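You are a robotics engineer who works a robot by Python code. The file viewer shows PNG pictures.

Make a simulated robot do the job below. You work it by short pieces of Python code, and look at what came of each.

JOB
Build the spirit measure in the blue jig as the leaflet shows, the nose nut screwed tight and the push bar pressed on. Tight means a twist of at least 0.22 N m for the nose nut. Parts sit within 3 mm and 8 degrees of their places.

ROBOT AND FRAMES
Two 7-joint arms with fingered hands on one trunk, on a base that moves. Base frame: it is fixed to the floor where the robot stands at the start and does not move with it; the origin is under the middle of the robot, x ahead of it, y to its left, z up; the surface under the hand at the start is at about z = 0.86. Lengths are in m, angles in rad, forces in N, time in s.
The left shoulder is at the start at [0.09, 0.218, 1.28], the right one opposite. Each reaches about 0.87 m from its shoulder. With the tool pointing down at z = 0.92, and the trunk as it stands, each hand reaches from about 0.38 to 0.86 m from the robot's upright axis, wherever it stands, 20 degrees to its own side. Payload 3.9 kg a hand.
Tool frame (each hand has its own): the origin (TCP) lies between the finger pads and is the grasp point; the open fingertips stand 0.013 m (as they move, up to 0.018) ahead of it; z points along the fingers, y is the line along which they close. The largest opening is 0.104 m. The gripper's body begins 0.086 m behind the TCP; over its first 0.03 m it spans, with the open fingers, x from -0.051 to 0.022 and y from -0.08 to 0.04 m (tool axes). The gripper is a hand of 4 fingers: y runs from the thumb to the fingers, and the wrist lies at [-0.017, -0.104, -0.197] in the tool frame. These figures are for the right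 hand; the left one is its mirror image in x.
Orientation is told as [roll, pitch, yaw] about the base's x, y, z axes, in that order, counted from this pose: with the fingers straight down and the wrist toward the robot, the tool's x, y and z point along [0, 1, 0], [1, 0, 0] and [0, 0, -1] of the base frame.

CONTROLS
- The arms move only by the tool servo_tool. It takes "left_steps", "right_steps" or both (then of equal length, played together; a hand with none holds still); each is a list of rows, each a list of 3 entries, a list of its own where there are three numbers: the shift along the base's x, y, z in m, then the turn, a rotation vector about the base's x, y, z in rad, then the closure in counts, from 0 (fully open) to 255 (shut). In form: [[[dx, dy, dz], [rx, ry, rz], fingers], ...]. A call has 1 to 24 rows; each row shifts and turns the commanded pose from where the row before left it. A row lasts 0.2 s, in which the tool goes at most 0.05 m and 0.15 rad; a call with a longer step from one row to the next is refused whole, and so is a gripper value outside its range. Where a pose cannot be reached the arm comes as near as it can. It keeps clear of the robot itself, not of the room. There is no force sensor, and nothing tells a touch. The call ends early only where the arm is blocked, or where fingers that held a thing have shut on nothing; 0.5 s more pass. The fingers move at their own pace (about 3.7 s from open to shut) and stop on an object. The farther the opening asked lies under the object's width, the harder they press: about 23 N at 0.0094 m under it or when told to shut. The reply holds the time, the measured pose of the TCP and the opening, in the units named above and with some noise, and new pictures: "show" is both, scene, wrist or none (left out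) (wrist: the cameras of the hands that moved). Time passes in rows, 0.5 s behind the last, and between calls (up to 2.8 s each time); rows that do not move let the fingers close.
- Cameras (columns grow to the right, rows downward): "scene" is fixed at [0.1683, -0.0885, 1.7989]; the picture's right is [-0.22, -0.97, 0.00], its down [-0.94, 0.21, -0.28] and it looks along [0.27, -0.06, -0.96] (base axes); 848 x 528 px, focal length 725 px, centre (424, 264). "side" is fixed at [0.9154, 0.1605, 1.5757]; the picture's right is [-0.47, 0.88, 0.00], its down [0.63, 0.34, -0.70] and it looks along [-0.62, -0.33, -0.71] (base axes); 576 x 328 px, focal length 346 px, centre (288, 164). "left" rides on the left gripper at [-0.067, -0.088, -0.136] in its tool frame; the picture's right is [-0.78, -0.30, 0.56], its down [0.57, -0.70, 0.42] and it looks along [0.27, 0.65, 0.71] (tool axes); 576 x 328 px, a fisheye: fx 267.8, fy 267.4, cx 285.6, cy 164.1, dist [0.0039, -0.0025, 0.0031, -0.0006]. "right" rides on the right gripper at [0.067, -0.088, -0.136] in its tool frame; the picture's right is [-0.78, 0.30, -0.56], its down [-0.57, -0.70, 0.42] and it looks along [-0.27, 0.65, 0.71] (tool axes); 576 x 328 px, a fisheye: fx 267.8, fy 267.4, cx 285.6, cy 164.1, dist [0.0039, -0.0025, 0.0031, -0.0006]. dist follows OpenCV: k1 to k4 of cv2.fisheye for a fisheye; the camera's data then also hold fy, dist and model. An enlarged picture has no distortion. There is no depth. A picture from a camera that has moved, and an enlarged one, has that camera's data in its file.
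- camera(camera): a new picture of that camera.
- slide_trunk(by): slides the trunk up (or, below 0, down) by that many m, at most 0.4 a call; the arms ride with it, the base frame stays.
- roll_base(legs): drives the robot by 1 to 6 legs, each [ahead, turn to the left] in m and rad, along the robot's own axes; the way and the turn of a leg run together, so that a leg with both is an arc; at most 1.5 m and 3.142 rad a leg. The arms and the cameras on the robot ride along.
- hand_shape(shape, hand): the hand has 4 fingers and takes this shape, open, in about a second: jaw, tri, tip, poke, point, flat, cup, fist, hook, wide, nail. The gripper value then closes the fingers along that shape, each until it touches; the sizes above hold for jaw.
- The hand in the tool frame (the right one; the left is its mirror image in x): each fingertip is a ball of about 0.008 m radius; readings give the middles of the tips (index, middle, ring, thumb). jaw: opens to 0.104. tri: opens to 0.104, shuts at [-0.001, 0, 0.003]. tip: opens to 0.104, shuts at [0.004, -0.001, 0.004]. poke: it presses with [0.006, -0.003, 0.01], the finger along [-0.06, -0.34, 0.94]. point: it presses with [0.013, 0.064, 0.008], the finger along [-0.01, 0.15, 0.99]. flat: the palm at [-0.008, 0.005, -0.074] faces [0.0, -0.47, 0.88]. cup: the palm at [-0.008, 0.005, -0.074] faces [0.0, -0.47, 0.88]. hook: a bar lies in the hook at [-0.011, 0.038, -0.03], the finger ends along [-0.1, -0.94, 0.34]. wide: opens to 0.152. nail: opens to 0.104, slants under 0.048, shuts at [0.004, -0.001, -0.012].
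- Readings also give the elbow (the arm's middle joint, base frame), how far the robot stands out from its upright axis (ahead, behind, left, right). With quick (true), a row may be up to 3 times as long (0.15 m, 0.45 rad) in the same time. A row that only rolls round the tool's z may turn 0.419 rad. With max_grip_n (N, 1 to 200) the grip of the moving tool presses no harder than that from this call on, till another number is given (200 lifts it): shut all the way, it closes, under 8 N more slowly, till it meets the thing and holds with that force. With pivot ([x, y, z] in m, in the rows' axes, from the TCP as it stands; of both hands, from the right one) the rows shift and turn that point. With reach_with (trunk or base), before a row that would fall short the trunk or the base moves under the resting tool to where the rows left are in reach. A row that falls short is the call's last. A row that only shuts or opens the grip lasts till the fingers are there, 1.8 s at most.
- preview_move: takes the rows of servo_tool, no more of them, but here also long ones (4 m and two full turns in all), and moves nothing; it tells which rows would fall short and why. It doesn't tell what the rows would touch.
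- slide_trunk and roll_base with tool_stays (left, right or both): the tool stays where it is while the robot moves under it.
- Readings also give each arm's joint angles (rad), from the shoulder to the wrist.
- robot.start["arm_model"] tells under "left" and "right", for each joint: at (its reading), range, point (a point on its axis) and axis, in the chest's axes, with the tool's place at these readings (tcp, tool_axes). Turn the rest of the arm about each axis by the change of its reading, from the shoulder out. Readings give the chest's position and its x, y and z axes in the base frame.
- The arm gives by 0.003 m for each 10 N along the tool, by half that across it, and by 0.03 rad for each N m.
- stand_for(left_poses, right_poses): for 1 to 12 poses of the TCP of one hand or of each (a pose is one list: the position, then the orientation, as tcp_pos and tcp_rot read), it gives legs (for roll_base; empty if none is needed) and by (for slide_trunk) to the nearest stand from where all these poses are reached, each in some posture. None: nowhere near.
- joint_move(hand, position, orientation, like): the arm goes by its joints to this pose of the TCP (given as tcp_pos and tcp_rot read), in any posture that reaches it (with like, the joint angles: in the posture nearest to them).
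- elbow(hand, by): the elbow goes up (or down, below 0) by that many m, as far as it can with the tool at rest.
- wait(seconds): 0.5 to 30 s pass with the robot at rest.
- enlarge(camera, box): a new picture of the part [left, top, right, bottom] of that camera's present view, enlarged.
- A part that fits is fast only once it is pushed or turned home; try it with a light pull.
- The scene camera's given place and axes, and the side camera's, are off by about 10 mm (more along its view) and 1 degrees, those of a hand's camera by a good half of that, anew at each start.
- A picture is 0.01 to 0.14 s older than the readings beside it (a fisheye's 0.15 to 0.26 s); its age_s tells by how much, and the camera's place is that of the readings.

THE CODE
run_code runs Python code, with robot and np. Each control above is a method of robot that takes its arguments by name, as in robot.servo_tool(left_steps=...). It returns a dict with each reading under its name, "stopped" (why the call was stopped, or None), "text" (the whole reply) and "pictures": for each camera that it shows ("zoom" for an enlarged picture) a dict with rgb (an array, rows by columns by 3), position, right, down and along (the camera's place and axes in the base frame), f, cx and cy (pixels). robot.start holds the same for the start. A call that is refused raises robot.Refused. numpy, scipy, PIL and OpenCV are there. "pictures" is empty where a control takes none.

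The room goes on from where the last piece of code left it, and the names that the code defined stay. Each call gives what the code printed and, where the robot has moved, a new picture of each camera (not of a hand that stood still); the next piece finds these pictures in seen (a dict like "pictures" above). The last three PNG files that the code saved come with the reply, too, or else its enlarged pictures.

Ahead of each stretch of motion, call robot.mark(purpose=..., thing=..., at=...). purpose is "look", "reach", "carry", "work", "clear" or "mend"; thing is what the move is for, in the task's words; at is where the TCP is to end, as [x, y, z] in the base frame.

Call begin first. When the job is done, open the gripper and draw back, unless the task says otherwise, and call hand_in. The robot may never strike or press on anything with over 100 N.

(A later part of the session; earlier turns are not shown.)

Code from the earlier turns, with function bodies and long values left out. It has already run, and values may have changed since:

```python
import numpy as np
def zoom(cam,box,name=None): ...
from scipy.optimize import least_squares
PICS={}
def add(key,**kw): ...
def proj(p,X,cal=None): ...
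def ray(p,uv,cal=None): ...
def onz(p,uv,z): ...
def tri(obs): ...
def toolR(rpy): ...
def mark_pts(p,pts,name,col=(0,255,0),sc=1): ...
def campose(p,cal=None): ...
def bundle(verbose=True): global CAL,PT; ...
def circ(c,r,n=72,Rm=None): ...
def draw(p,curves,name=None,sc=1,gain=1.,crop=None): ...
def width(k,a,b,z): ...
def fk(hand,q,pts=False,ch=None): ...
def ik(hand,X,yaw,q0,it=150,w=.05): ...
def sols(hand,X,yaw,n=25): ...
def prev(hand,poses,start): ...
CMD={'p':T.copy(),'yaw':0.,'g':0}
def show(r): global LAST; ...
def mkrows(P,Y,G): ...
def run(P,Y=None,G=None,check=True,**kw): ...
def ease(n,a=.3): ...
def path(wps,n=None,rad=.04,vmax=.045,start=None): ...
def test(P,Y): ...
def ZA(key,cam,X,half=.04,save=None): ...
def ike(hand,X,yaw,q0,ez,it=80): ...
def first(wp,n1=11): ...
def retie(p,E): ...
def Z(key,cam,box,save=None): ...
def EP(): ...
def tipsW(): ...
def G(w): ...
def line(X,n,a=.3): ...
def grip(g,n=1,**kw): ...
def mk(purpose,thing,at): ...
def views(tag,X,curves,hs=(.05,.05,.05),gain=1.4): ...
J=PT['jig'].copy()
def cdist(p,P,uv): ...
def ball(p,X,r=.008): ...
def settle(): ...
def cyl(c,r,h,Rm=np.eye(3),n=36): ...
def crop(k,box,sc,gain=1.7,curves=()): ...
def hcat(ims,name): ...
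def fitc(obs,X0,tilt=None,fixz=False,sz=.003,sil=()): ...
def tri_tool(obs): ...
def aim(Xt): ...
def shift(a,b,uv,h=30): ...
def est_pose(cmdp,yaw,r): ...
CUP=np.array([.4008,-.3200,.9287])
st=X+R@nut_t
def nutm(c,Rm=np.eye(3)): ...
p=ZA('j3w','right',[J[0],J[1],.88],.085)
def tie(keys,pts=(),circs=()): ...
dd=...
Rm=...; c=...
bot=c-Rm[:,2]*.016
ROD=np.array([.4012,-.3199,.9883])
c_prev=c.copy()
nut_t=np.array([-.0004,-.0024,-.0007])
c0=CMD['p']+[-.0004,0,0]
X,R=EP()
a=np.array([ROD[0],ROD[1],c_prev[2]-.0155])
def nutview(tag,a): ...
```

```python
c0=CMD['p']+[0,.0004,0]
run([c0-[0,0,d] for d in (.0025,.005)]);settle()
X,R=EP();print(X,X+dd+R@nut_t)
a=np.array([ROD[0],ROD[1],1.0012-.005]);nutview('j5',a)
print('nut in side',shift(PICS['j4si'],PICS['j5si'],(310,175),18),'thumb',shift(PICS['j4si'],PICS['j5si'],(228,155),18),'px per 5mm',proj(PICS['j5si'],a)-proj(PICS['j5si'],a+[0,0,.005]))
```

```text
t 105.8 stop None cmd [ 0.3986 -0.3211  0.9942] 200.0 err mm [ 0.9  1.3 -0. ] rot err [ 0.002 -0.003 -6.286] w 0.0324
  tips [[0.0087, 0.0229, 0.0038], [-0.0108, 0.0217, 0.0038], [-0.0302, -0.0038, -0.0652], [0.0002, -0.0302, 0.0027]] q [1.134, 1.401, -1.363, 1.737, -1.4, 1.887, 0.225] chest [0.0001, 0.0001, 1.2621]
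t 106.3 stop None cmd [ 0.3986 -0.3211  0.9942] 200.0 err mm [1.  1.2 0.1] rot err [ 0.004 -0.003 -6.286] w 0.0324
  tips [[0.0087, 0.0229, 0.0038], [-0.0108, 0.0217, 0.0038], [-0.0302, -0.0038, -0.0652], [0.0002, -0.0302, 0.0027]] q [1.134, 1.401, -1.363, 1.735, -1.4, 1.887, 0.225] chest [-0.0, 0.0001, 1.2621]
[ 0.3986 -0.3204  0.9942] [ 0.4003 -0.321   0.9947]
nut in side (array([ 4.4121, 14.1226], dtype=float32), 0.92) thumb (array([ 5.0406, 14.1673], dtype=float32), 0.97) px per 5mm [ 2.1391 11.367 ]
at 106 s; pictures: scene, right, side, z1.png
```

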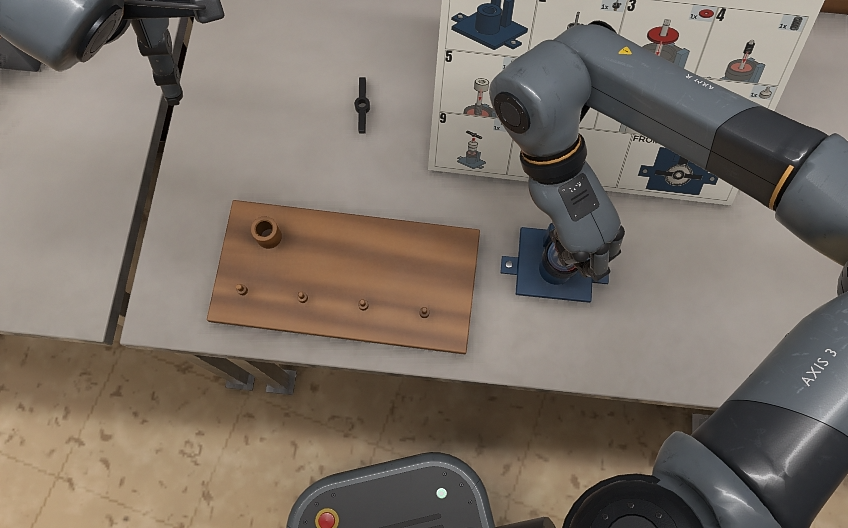

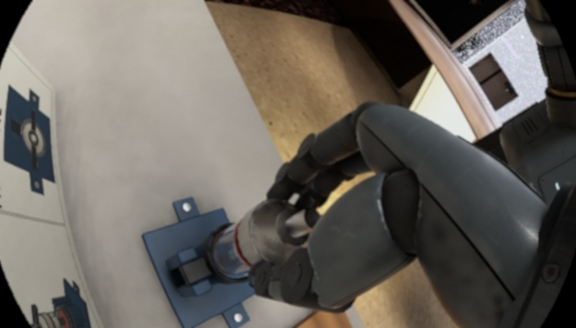

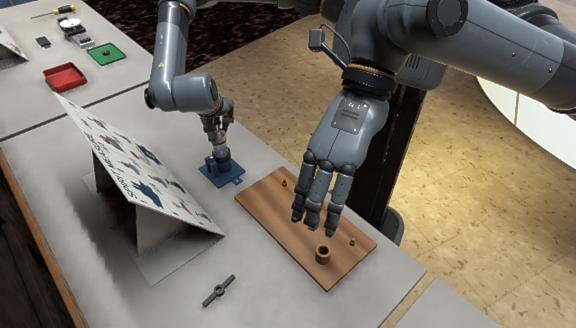

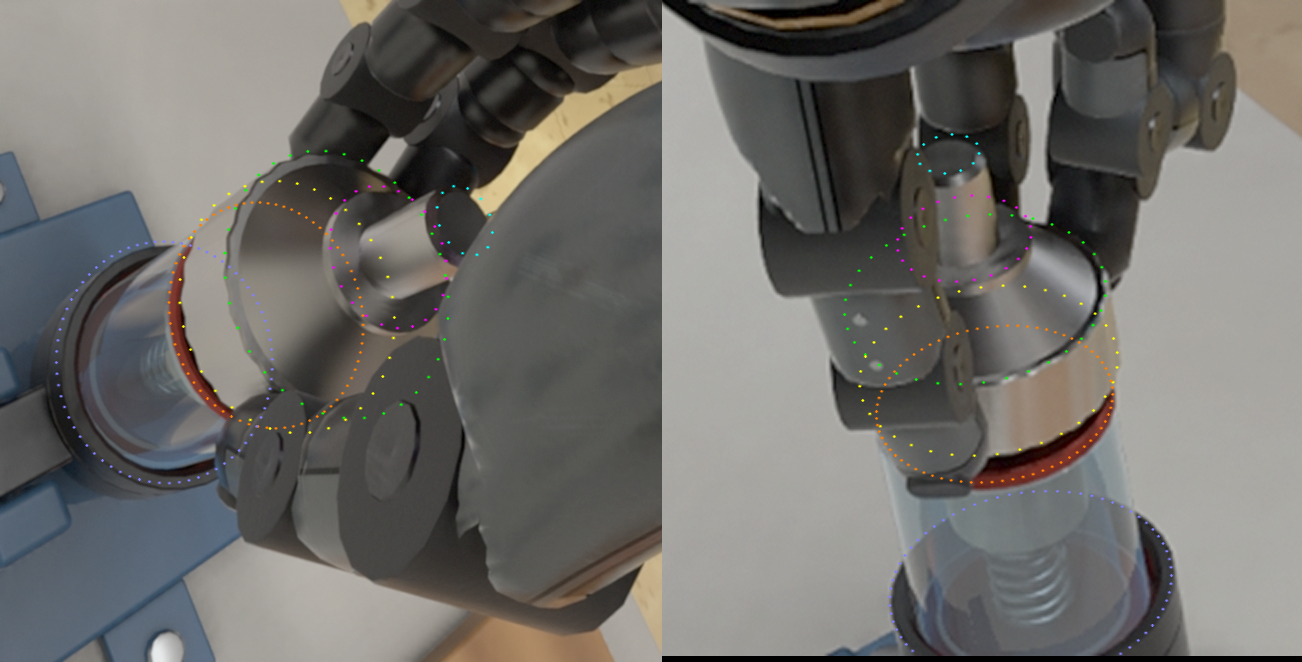

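```python
c0=CMD['p'].copy()
run([c0-[0,0,d] for d in (.0022,.0042)]);settle()
X,R=EP();print(X,X+dd+R@nut_t)
a=np.array([ROD[0],ROD[1],.995-.0042]);nutview('j6',a)
print('nut in side',shift(PICS['j5si'],PICS['j6si'],(280,90),14),'thumb',shift(PICS['j5si'],PICS['j6si'],(233,169),18))
```

```text
t 107.0 stop None cmd [ 0.3986 -0.3211  0.99  ] 200.0 err mm [-0.7  0.9  3.1] rot err [ 0.004 -0.002 -6.286] w 0.0321
  tips [[0.0087, 0.0229, 0.0038], [-0.0108, 0.0217, 0.0038], [-0.0302, -0.0038, -0.0652], [-0.0011, -0.03, 0.0029]] q [1.133, 1.4, -1.363, 1.733, -1.401, 1.883, 0.223] chest [-0.001, -0.0001, 1.2627]
t 107.5 stop None cmd [ 0.3986 -0.3211  0.99  ] 200.0 err mm [-0.7  0.8  3.1] rot err [ 0.004 -0.002 -6.286] w 0.0321
  tips [[0.0087, 0.0229, 0.0038], [-0.0108, 0.0217, 0.0038], [-0.0302, -0.0038, -0.0652], [-0.0011, -0.03, 0.0029]] q [1.133, 1.4, -1.363, 1.733, -1.401, 1.883, 0.223] chest [-0.001, -0.0002, 1.2626]
[ 0.3987 -0.3204  0.9932] [ 0.4004 -0.321   0.9936]
nut in side (array([ 3.3572, -0.2535], dtype=float32), 0.96) thumb (array([3.8409, 1.1826], dtype=float32), 0.97)
at 107 s; pictures: scene, side, z1.png
```

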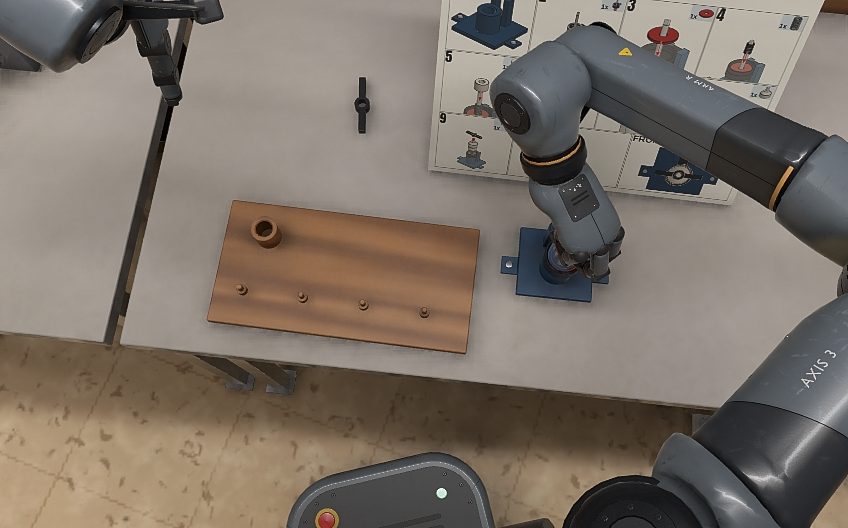

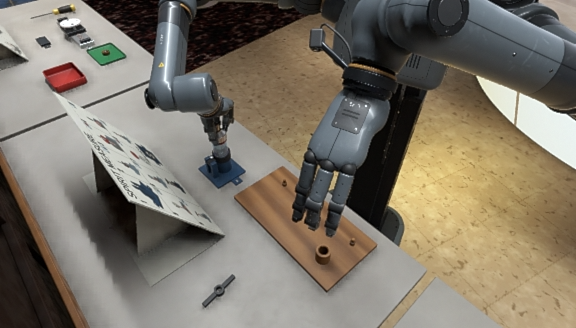

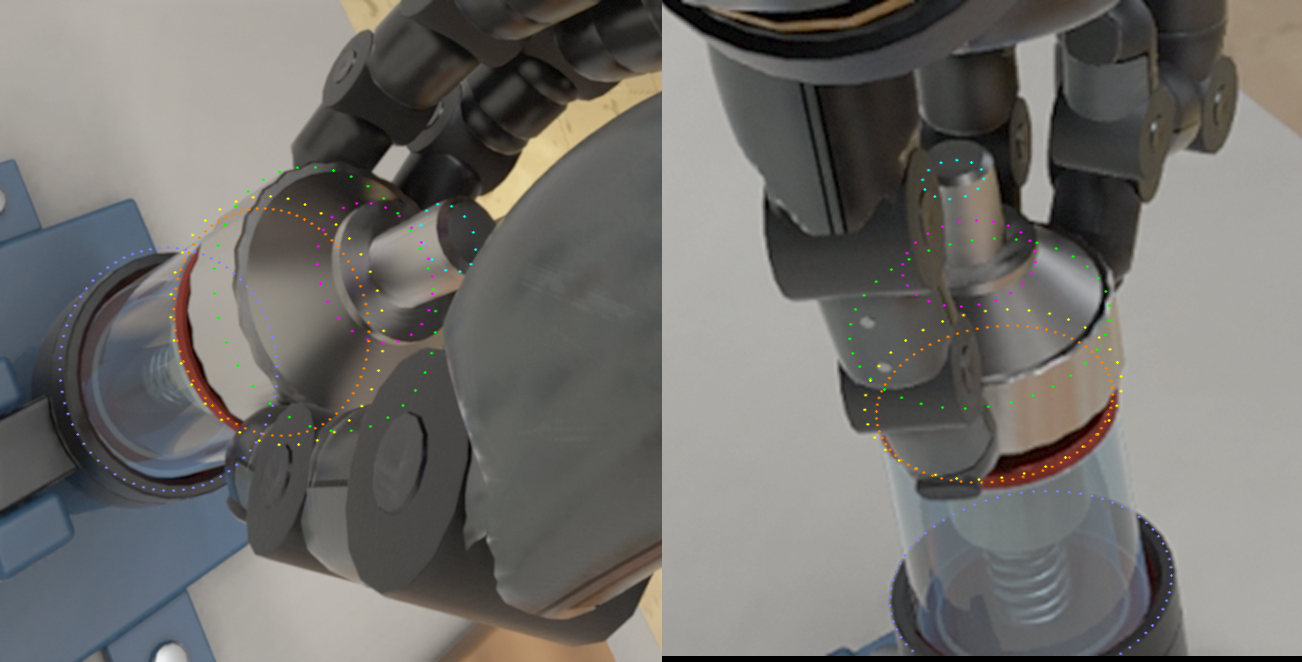

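```python
AX=np.array([.4009,-.3197])
def about(y,z,t=None):
    o=toolR([0,0,np.radians(y)])@(nut_t if t is None else t);return np.array([AX[0]-o[0],AX[1]-o[1],z])
def turn(y1,z1,n=None,t=None,**kw):
    y0,z0=CMD['yaw'],CMD['p'][2]
    if n is None:n=int(np.ceil(abs(np.radians(y1-y0))/.148))+1
    v=np.ones(n);v[0]=v[-1]=.5;e=np.cumsum(v)/v.sum()
    Y=y0+(y1-y0)*e;off=CMD['p']-about(y0,z0,t)
    return run([about(y,z0+(z1-z0)*a,t)+off*max(0,1-3*a) for y,a in zip(Y,e)],Y,**kw)
mk('work','nose nut',about(20,.99))
turn(20,.9902);settle()
X,R=EP();print(X,X+R@nut_t)
def nutview(tag,a):
    ims=[]
    for cam,h,sc,cr in (('right',.05,1.1,None),('side',.055,2,(150,0,430,328)),('scene',.05,1.2,(200,0,650,528))):
        k=tag+cam[:2];ZA(k,cam,[ROD[0],ROD[1],.99],h);ims.append(draw(k,nutm(a)+[circ([CUP[0]+.0004,CUP[1],.9725],.02),circ(CUP,.0247)],sc=sc,gain=1.5,crop=cr))
    hcat(ims,'z1.png')
nutview('j7',np.array([AX[0],AX[1],.9935]))
```

```text
t 112.6 stop None cmd [ 0.403  -0.3185  0.9902] 20.0 err mm [0.5 1.3 2.6] rot err [ 0.002  0.001 -0.   ] w 0.0335
  tips [[0.0087, 0.0229, 0.0038], [-0.0113, 0.0217, 0.0032], [-0.0302, -0.0038, -0.0652], [-0.0003, -0.03, 0.0024]] q [0.223, 2.206, -0.876, 2.253, -0.986, 0.115, 2.747] chest [-0.0006, -0.0004, 1.2632]
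t 113.1 stop None cmd [ 0.403  -0.3185  0.9902] 20.0 err mm [0.5 1.3 2.6] rot err [ 0.003  0.001 -0.001] w 0.0335
  tips [[0.0087, 0.0229, 0.0038], [-0.0113, 0.0217, 0.0032], [-0.0302, -0.0038, -0.0652], [-0.0003, -0.03, 0.0024]] q [0.222, 2.206, -0.874, 2.253, -0.986, 0.112, 2.749] chest [-0.0007, -0.0005, 1.2632]
[ 0.4041 -0.3176  0.9926] [ 0.402  -0.3188  0.9933]
at 113 s; pictures: scene, right, side, z1.png
```

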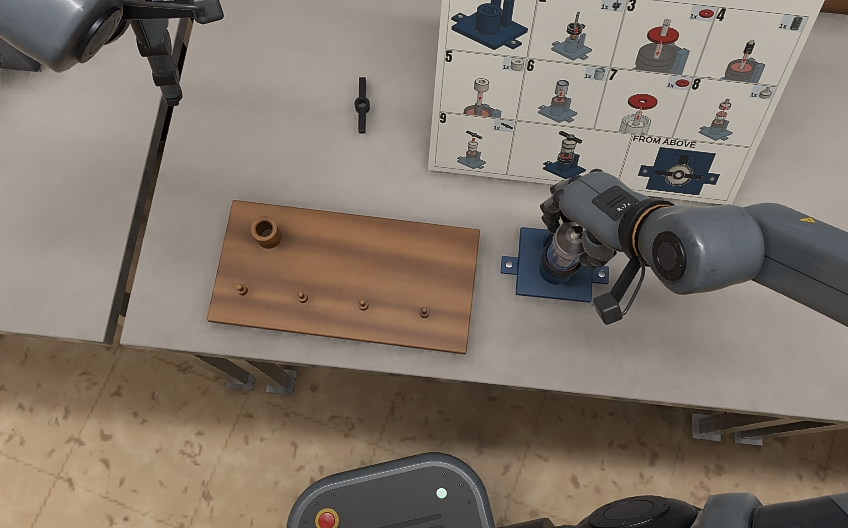

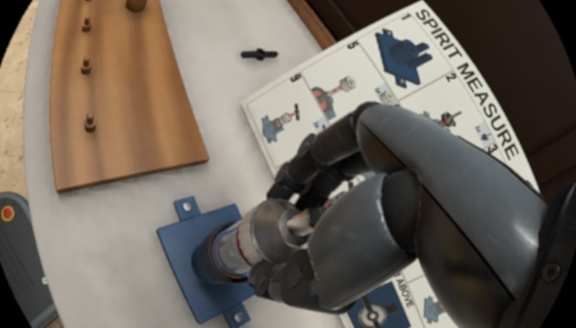

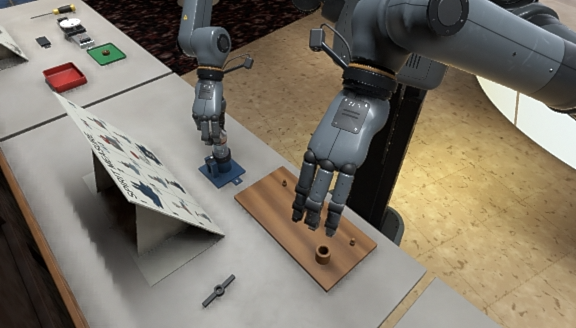

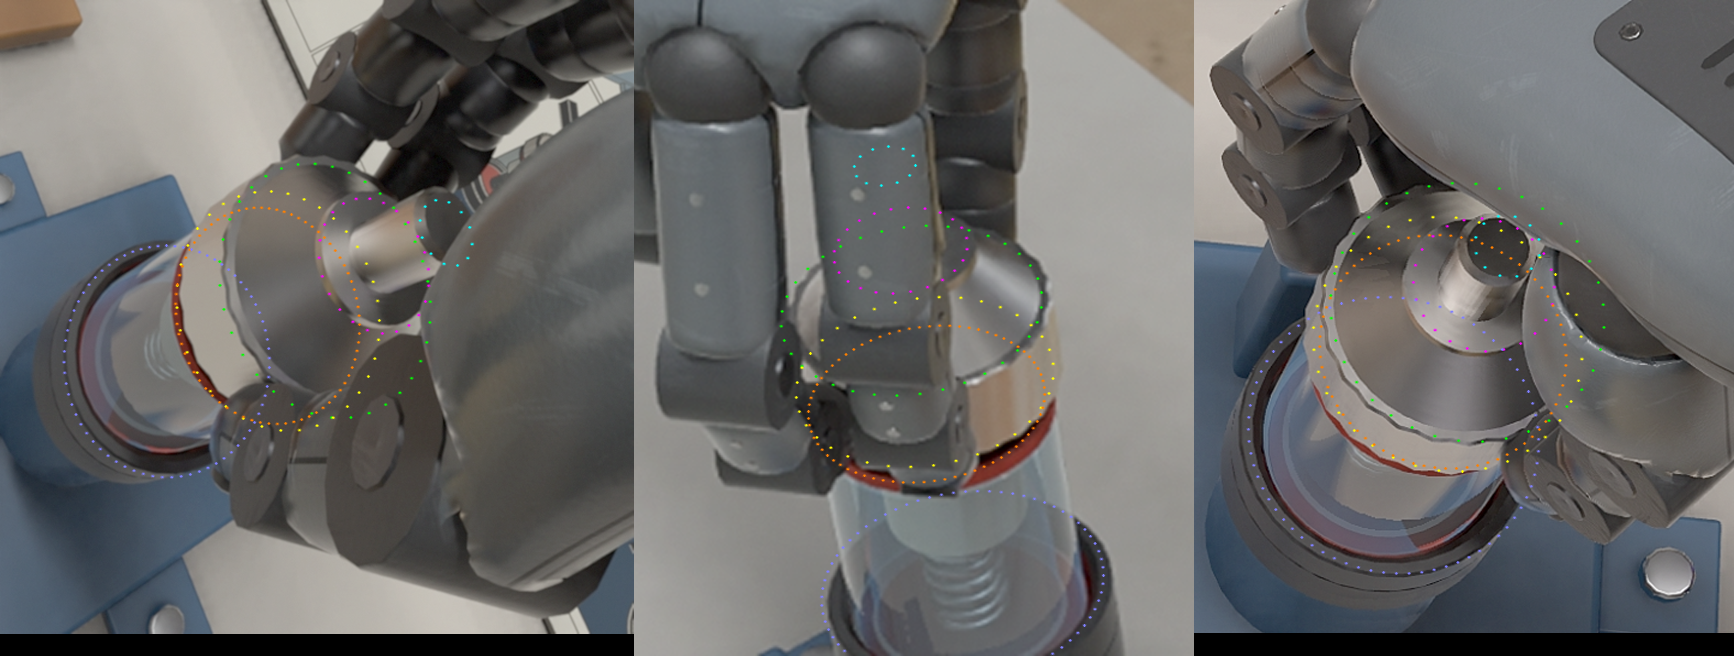

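```python
AX=np.array([.4008,-.3197]);Z0=np.zeros(3)
NB=[232,190,312,270]
def roll(y1,n,first=None,**kw):
    y0=CMD['yaw'];v=np.ones(n);v[0]=v[-1]=.45;e=np.cumsum(v)/v.sum()
    p=CMD['p'] if first is None else CMD['p']+first
    return run([p]*n,y0+(y1-y0)*e,**kw)
def rewind(ztop,y=200):
    grip(G(.052))
    p=np.array([AX[0],AX[1],ztop-.0025]);roll(y,max(4,int(abs(y-CMD['yaw'])/15)+1),first=p-CMD['p'],G=G(.06))
mk('work','nose nut',[AX[0],AX[1],.9895])
rewind(.9935)
grip(255,max_grip_n=12)
Z('k0a','right',NB);ZA('k0s','side',[ROD[0],ROD[1],.99],.055)
print('spigot shift',shift(PICS['j6si'],PICS['k0s'],(283,90),14))
roll(20,16,first=np.array([0,0,-.0015]));settle()
Z('k0b','right',NB)
nutview('k0',np.array([ROD[0],ROD[1],.992]))
hcat([draw('k0a',[],gain=1.5),draw('k0b',[],gain=1.5)],'z2.png')
hcat([draw('j6si',[],sc=2,gain=1.5,crop=(150,0,430,328)),draw('k0s',[],sc=2,gain=1.5,crop=(150,0,430,328))],'z3.png')
```

```text
t 114.5 stop None cmd [ 0.403  -0.3185  0.9902] 20.0 err mm [ 1.6 -0.4  1.1] rot err [ 0.001  0.002 -0.001] w 0.0518
  tips [[0.0098, 0.034, 0.0033], [-0.0113, 0.0336, 0.0027], [-0.0297, -0.0074, -0.056], [0.0001, -0.0353, 0.0027]] q [0.218, 2.204, -0.874, 2.253, -0.986, 0.112, 2.745] chest [0.001, 0.0002, 1.2627]
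t 117.6 stop None cmd [ 0.4008 -0.3197  0.991 ] 200.0 err mm [-0.4  0.8 -0.2] rot err [-0.002 -0.005 -6.282] w 0.059
  tips [[0.0107, 0.0375, 0.0033], [-0.0108, 0.038, 0.003], [-0.0296, -0.0065, -0.0536], [0.0004, -0.0394, 0.0024]] q [1.175, 1.395, -1.414, 1.724, -1.386, 1.871, 0.215] chest [0.001, 0.0008, 1.2606]
t 119.5 stop None cmd [ 0.4008 -0.3197  0.991 ] 200.0 err mm [-0.1  0.9 -0.4] rot err [ 0.    -0.004 -6.285] w 0.0371
  tips [[0.0088, 0.0248, 0.0035], [-0.0107, 0.0251, 0.0027], [-0.0302, -0.0069, -0.06], [-0.0004, -0.0285, 0.0031]] q [1.175, 1.395, -1.414, 1.724, -1.384, 1.869, 0.218] chest [0.0012, 0.0007, 1.2606]
spigot shift (array([2.9596, 3.4709], dtype=float32), 0.92)
t 123.3 stop None cmd [ 0.4008 -0.3197  0.9895] 20.0 err mm [-0.5  0.6 -0.4] rot err [-0.002 -0.006  0.001] w 0.0352
  tips [[0.0088, 0.0248, 0.0035], [-0.0106, 0.0252, 0.0043], [-0.0305, -0.0051, -0.064], [0.0004, -0.0274, 0.0044]] q [0.293, 2.194, -0.953, 2.257, -1.035, 0.115, 2.766] chest [-0.0002, -0.0001, 1.2623]
t 123.8 stop None cmd [ 0.4008 -0.3197  0.9895] 20.0 err mm [-0.4  0.3 -0.4] rot err [-0.002 -0.004  0.003] w 0.0354
  tips [[0.0088, 0.0248, 0.0035], [-0.0106, 0.0252, 0.0043], [-0.0305, -0.0051, -0.064], [0.0009, -0.0272, 0.0033]] q [0.293, 2.194, -0.951, 2.257, -1.035, 0.119, 2.765] chest [-0.0001, -0.0002, 1.2623]
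at 124 s; pictures: scene, side, z1.png, z2.png, z3.png
```

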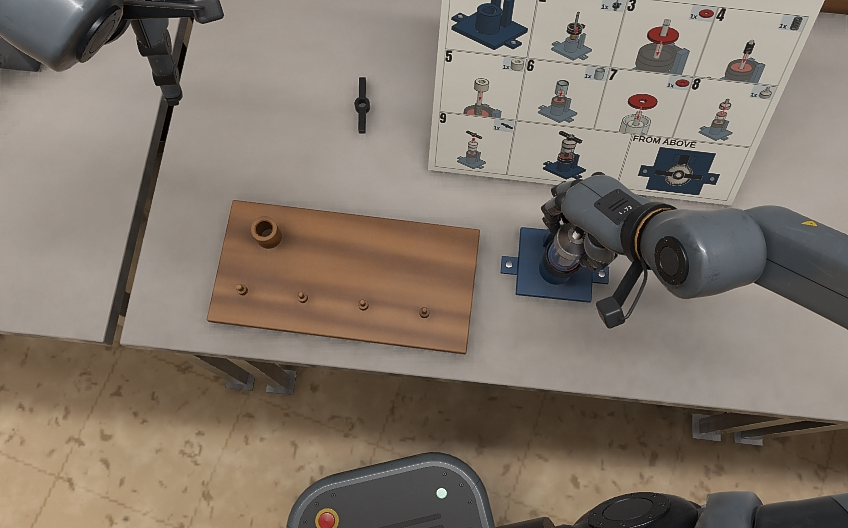

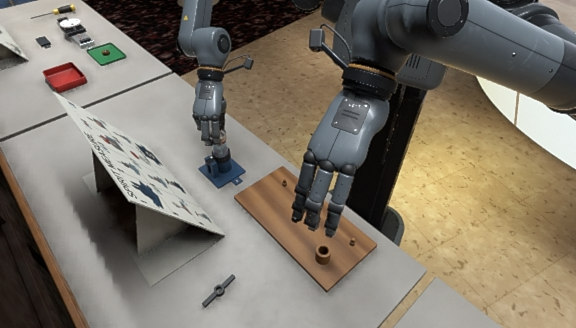

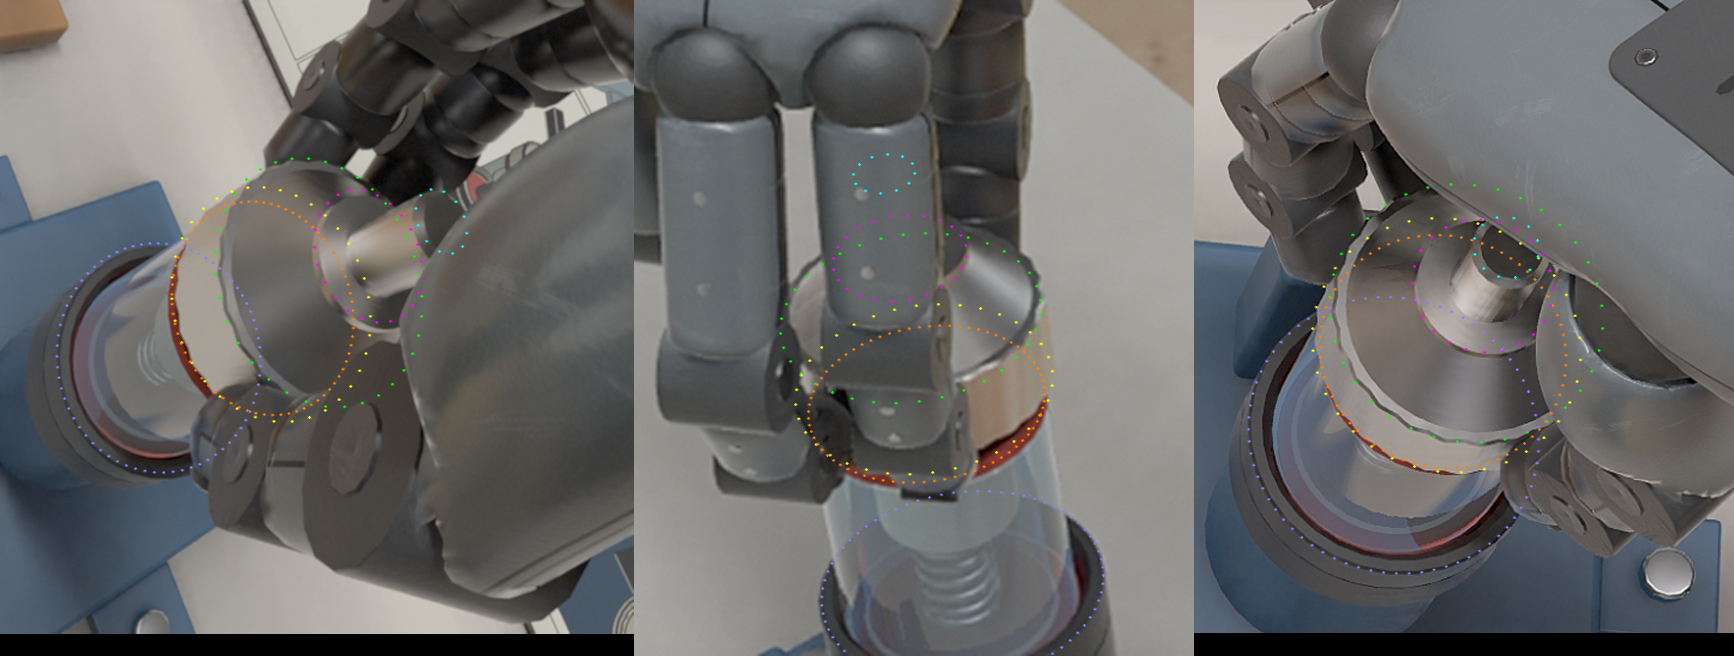

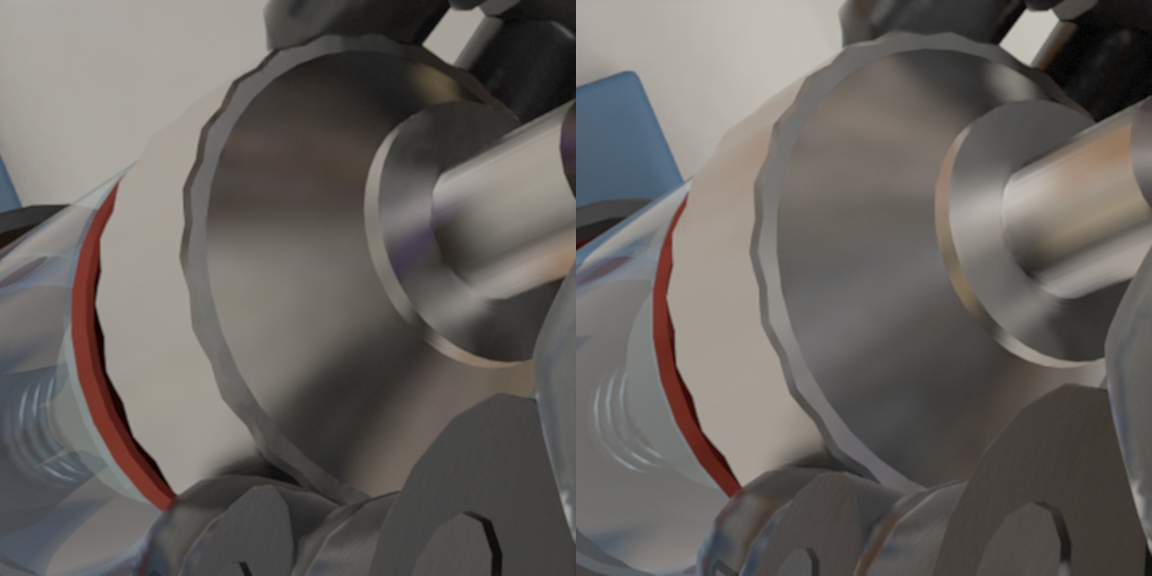

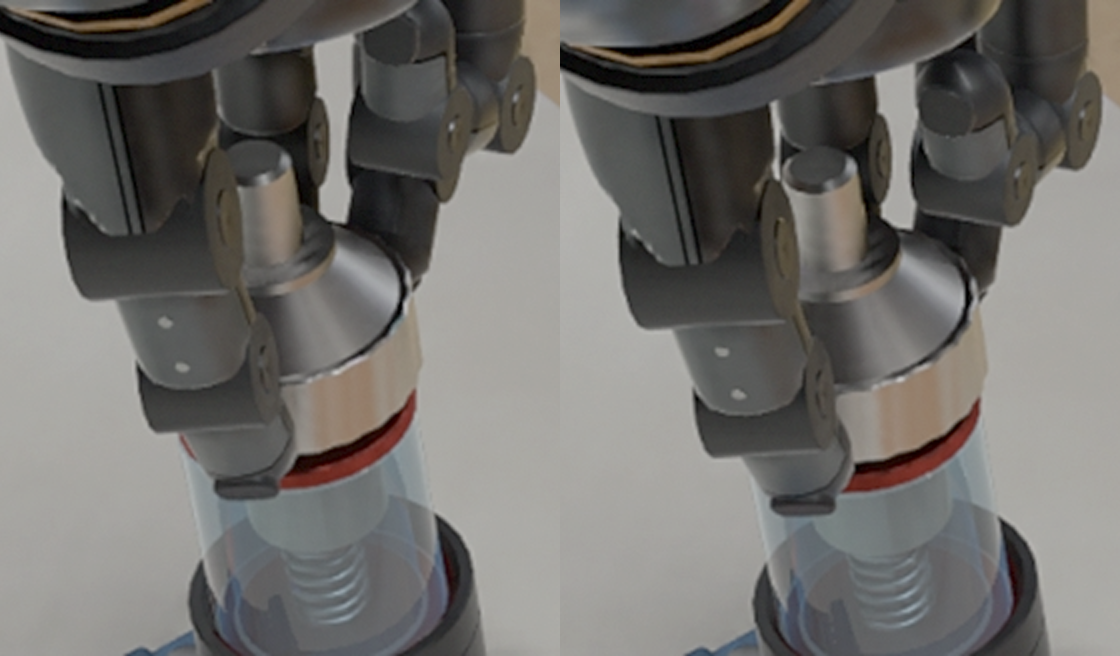

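```python
def stroke(tag,ztop,prevtag,force=12,y1=20,n=16):
    mk('work','nose nut',[AX[0],AX[1],ztop-.004])
    rewind(ztop)
    grip(255,max_grip_n=force)
    Z(tag+'a','right',NB);ZA(tag+'s','side',[ROD[0],ROD[1],.99],.055)
    print('spigot shift',shift(PICS[prevtag+'s'],PICS[tag+'s'],(284,92),14))
    roll(y1,n,first=np.array([0,0,-.0014]));settle()
    Z(tag+'b','right',NB)
    nutview(tag,np.array([ROD[0],ROD[1],ztop-.0014]))
    hcat([draw(tag+'a',[],gain=1.5),draw(tag+'b',[],gain=1.5)],'z2.png')
    hcat([draw(prevtag+'s',[],sc=2,gain=1.5,crop=(150,0,430,328)),draw(tag+'s',[],sc=2,gain=1.5,crop=(150,0,430,328))],'z3.png')
stroke('k1',.9925,'k0')
```

```text
t 125.2 stop None cmd [ 0.4008 -0.3197  0.9895] 20.0 err mm [-0.7  0.1 -0.6] rot err [-0.002 -0.004  0.001] w 0.052
  tips [[0.0099, 0.034, 0.0043], [-0.0103, 0.0341, 0.0039], [-0.03, -0.0073, -0.0548], [0.0002, -0.0351, 0.0029]] q [0.293, 2.194, -0.951, 2.257, -1.035, 0.117, 2.766] chest [-0.0002, -0.0003, 1.2623]
t 128.1 stop None cmd [ 0.4008 -0.3197  0.99  ] 200.0 err mm [-0.2  0.9  0.6] rot err [-0.001 -0.001 -6.282] w 0.0591
  tips [[0.0099, 0.0365, 0.004], [-0.0115, 0.0383, 0.0038], [-0.0297, -0.0068, -0.0535], [-0.0004, -0.0382, 0.0031]] q [1.175, 1.396, -1.421, 1.724, -1.388, 1.859, 0.213] chest [-0.0001, -0.0003, 1.2624]
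t 129.8 stop None cmd [ 0.4008 -0.3197  0.99  ] 200.0 err mm [-0.1  0.6  0.5] rot err [-0.001  0.    -6.285] w 0.0341
  tips [[0.0094, 0.0249, 0.0046], [-0.0111, 0.0251, 0.0045], [-0.0302, -0.0074, -0.06], [0.0001, -0.0268, 0.0031]] q [1.175, 1.396, -1.421, 1.723, -1.388, 1.859, 0.215] chest [-0.0002, -0.0003, 1.2624]
spigot shift (array([-3.781 ,  0.1361], dtype=float32), 0.97)
t 133.5 stop None cmd [ 0.4008 -0.3197  0.9886] 20.0 err mm [ 0.8  2.1 -0.8] rot err [ 0.    -0.003 -0.003] w 0.0356
  tips [[0.0094, 0.0249, 0.0046], [-0.0112, 0.0239, 0.0029], [-0.0303, -0.0049, -0.0648], [-0.0005, -0.028, 0.003]] q [0.302, 2.199, -0.948, 2.258, -1.051, 0.126, 2.794] chest [-0.0009, 0.001, 1.2595]
t 134.0 stop None cmd [ 0.4008 -0.3197  0.9886] 20.0 err mm [ 0.8  2.  -0.8] rot err [ 0.    -0.003 -0.002] w 0.0356
  tips [[0.0094, 0.0249, 0.0046], [-0.0112, 0.0239, 0.0029], [-0.0303, -0.0049, -0.0648], [-0.0005, -0.028, 0.003]] q [0.305, 2.196, -0.949, 2.257, -1.049, 0.129, 2.791] chest [-0.0011, 0.0007, 1.2595]
at 134 s; pictures: scene, side, z1.png, z2.png, z3.png
```

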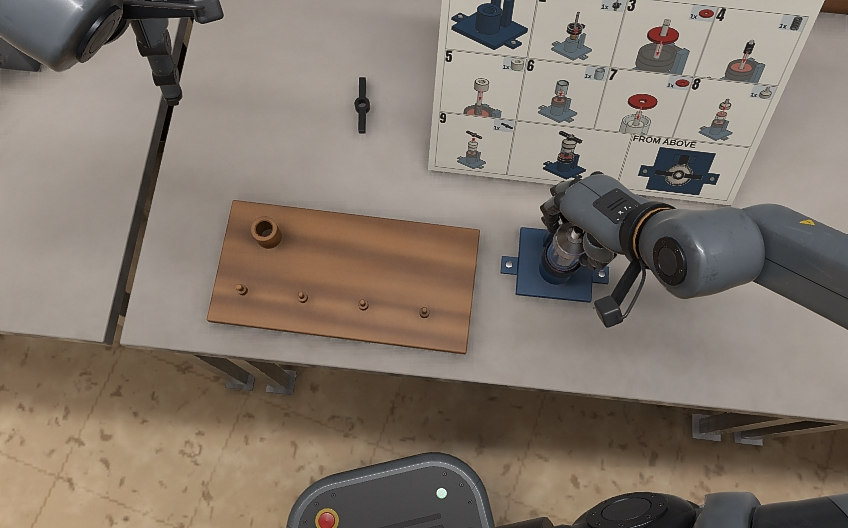

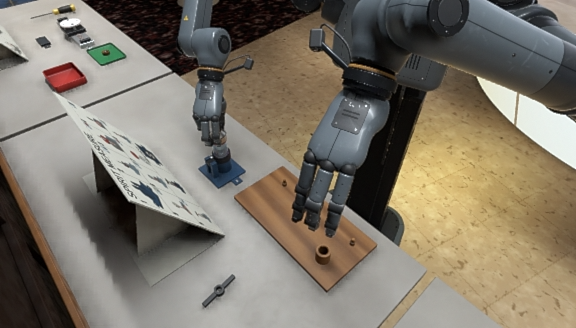

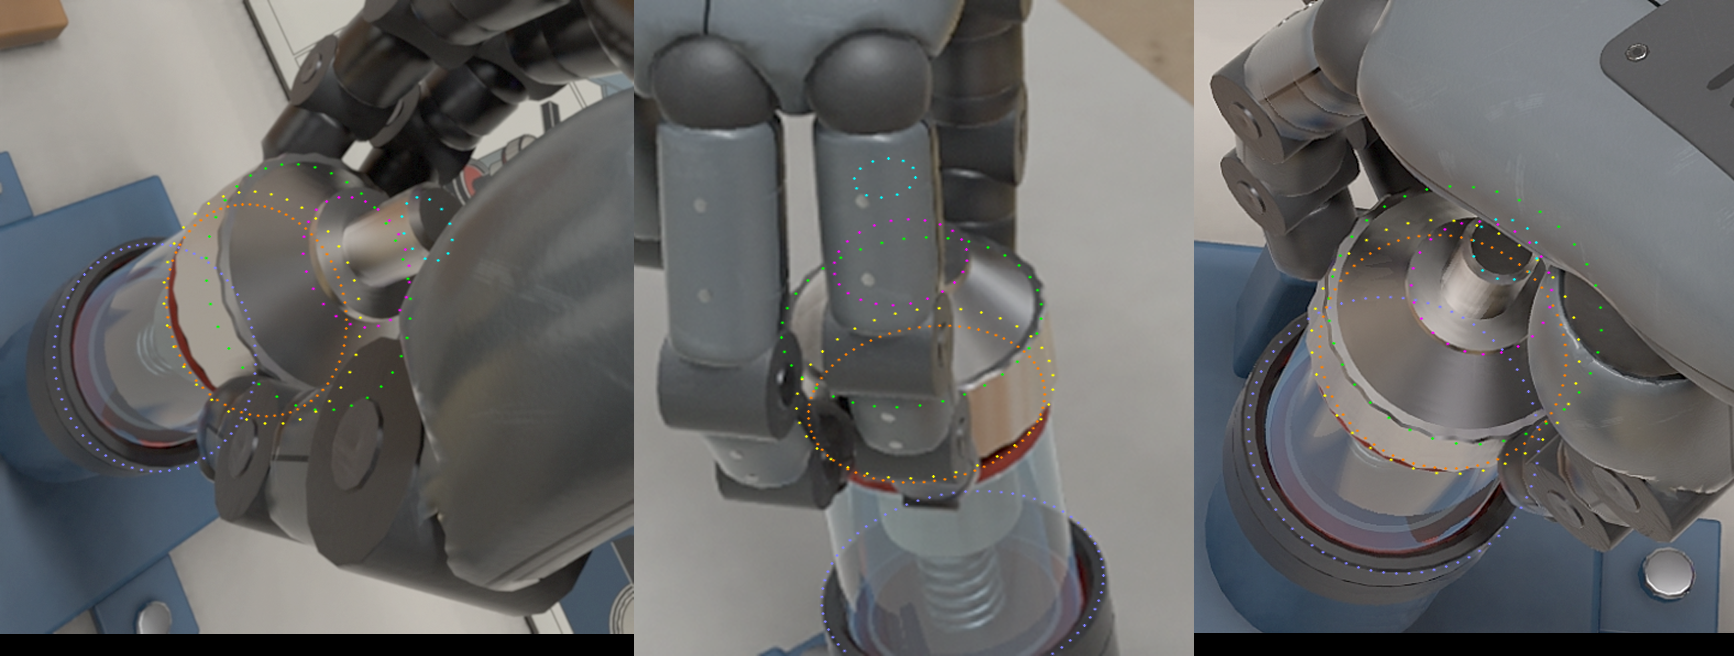

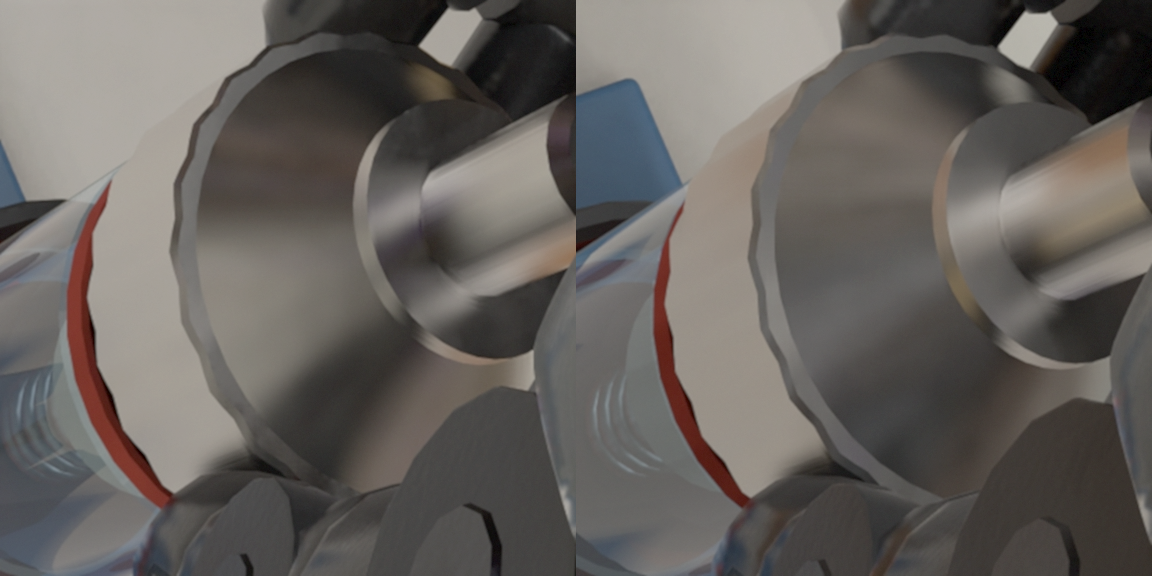

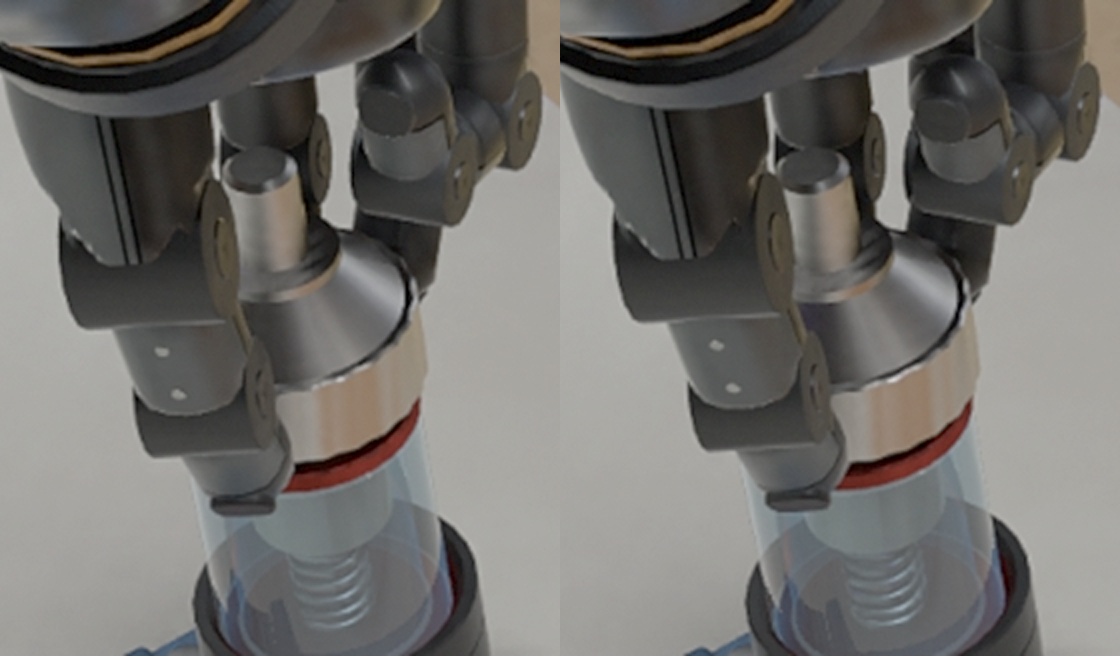

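```python
def band(k):
    im=PICS[k]['rgb'].astype(float);out=[]
    for u in range(304,336,4):
        col=im[195:255,u-1:u+2].mean(1);dark=(col[:,1]<.5*np.median(col[-6:,1]))
        out.append(dark.sum())
    return np.mean(out)/2.28
stroke('k2',.9918,'k1')
print([round(band(k),2) for k in('j6si','k0s','k1s','k2s')],[round(band(k),2) for k in('j7si','k0si','k1si','k2si')])
```

```text
t 135.4 stop None cmd [ 0.4008 -0.3197  0.9886] 20.0 err mm [0.7 0.6 0.7] rot err [ 0.    -0.003 -0.002] w 0.0515
  tips [[0.01, 0.0346, 0.0042], [-0.0103, 0.0336, 0.004], [-0.0302, -0.0062, -0.0553], [-0.0009, -0.0342, 0.0032]] q [0.302, 2.197, -0.948, 2.257, -1.049, 0.129, 2.793] chest [0.0, -0.0005, 1.2591]
t 138.3 stop None cmd [ 0.4008 -0.3197  0.9893] 200.0 err mm [0.  1.3 0.8] rot err [ 0.    -0.002 -6.285] w 0.0582
  tips [[0.0096, 0.0375, 0.0042], [-0.0115, 0.0368, 0.0042], [-0.0297, -0.0067, -0.0538], [0.0001, -0.0377, 0.0027]] q [1.213, 1.396, -1.471, 1.726, -1.375, 1.843, 0.215] chest [-0.0009, 0.0012, 1.2627]
t 140.0 stop None cmd [ 0.4008 -0.3197  0.9893] 200.0 err mm [0.3 1.1 0.5] rot err [ 0.003  0.    -6.286] w 0.0348
  tips [[0.0086, 0.0251, 0.0035], [-0.0115, 0.0236, 0.0038], [-0.0307, -0.0076, -0.0587], [-0.0011, -0.0272, 0.0027]] q [1.213, 1.396, -1.47, 1.726, -1.375, 1.841, 0.218] chest [-0.0006, 0.0012, 1.2627]
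spigot shift (array([2.6165, 2.3765], dtype=float32), 0.96)
t 143.7 stop None cmd [ 0.4008 -0.3197  0.9879] 20.0 err mm [0.5 0.3 0.5] rot err [-0.001 -0.005 -0.002] w 0.0354
  tips [[0.0086, 0.0251, 0.0035], [-0.0115, 0.0236, 0.0038], [-0.0301, -0.004, -0.0644], [-0.0004, -0.028, 0.003]] q [0.36, 2.173, -0.998, 2.248, -1.133, 0.145, 2.855] chest [0.0001, 0.0024, 1.2627]
t 144.2 stop None cmd [ 0.4008 -0.3197  0.9879] 20.0 err mm [0.4 0.  0.5] rot err [-0.001 -0.003  0.003] w 0.0354
  tips [[0.0086, 0.0251, 0.0035], [-0.0115, 0.0236, 0.0038], [-0.0301, -0.004, -0.0644], [-0.0004, -0.028, 0.003]] q [0.36, 2.173, -0.998, 2.248, -1.133, 0.147, 2.855] chest [-0.0001, 0.0021, 1.2627]
[np.float64(7.02), np.float64(6.25), np.float64(5.76), np.float64(5.26)] [np.float64(5.54), np.float64(4.17), np.float64(1.86), np.float64(1.75)]
at 144 s; pictures: scene, side, z1.png, z2.png, z3.png
```

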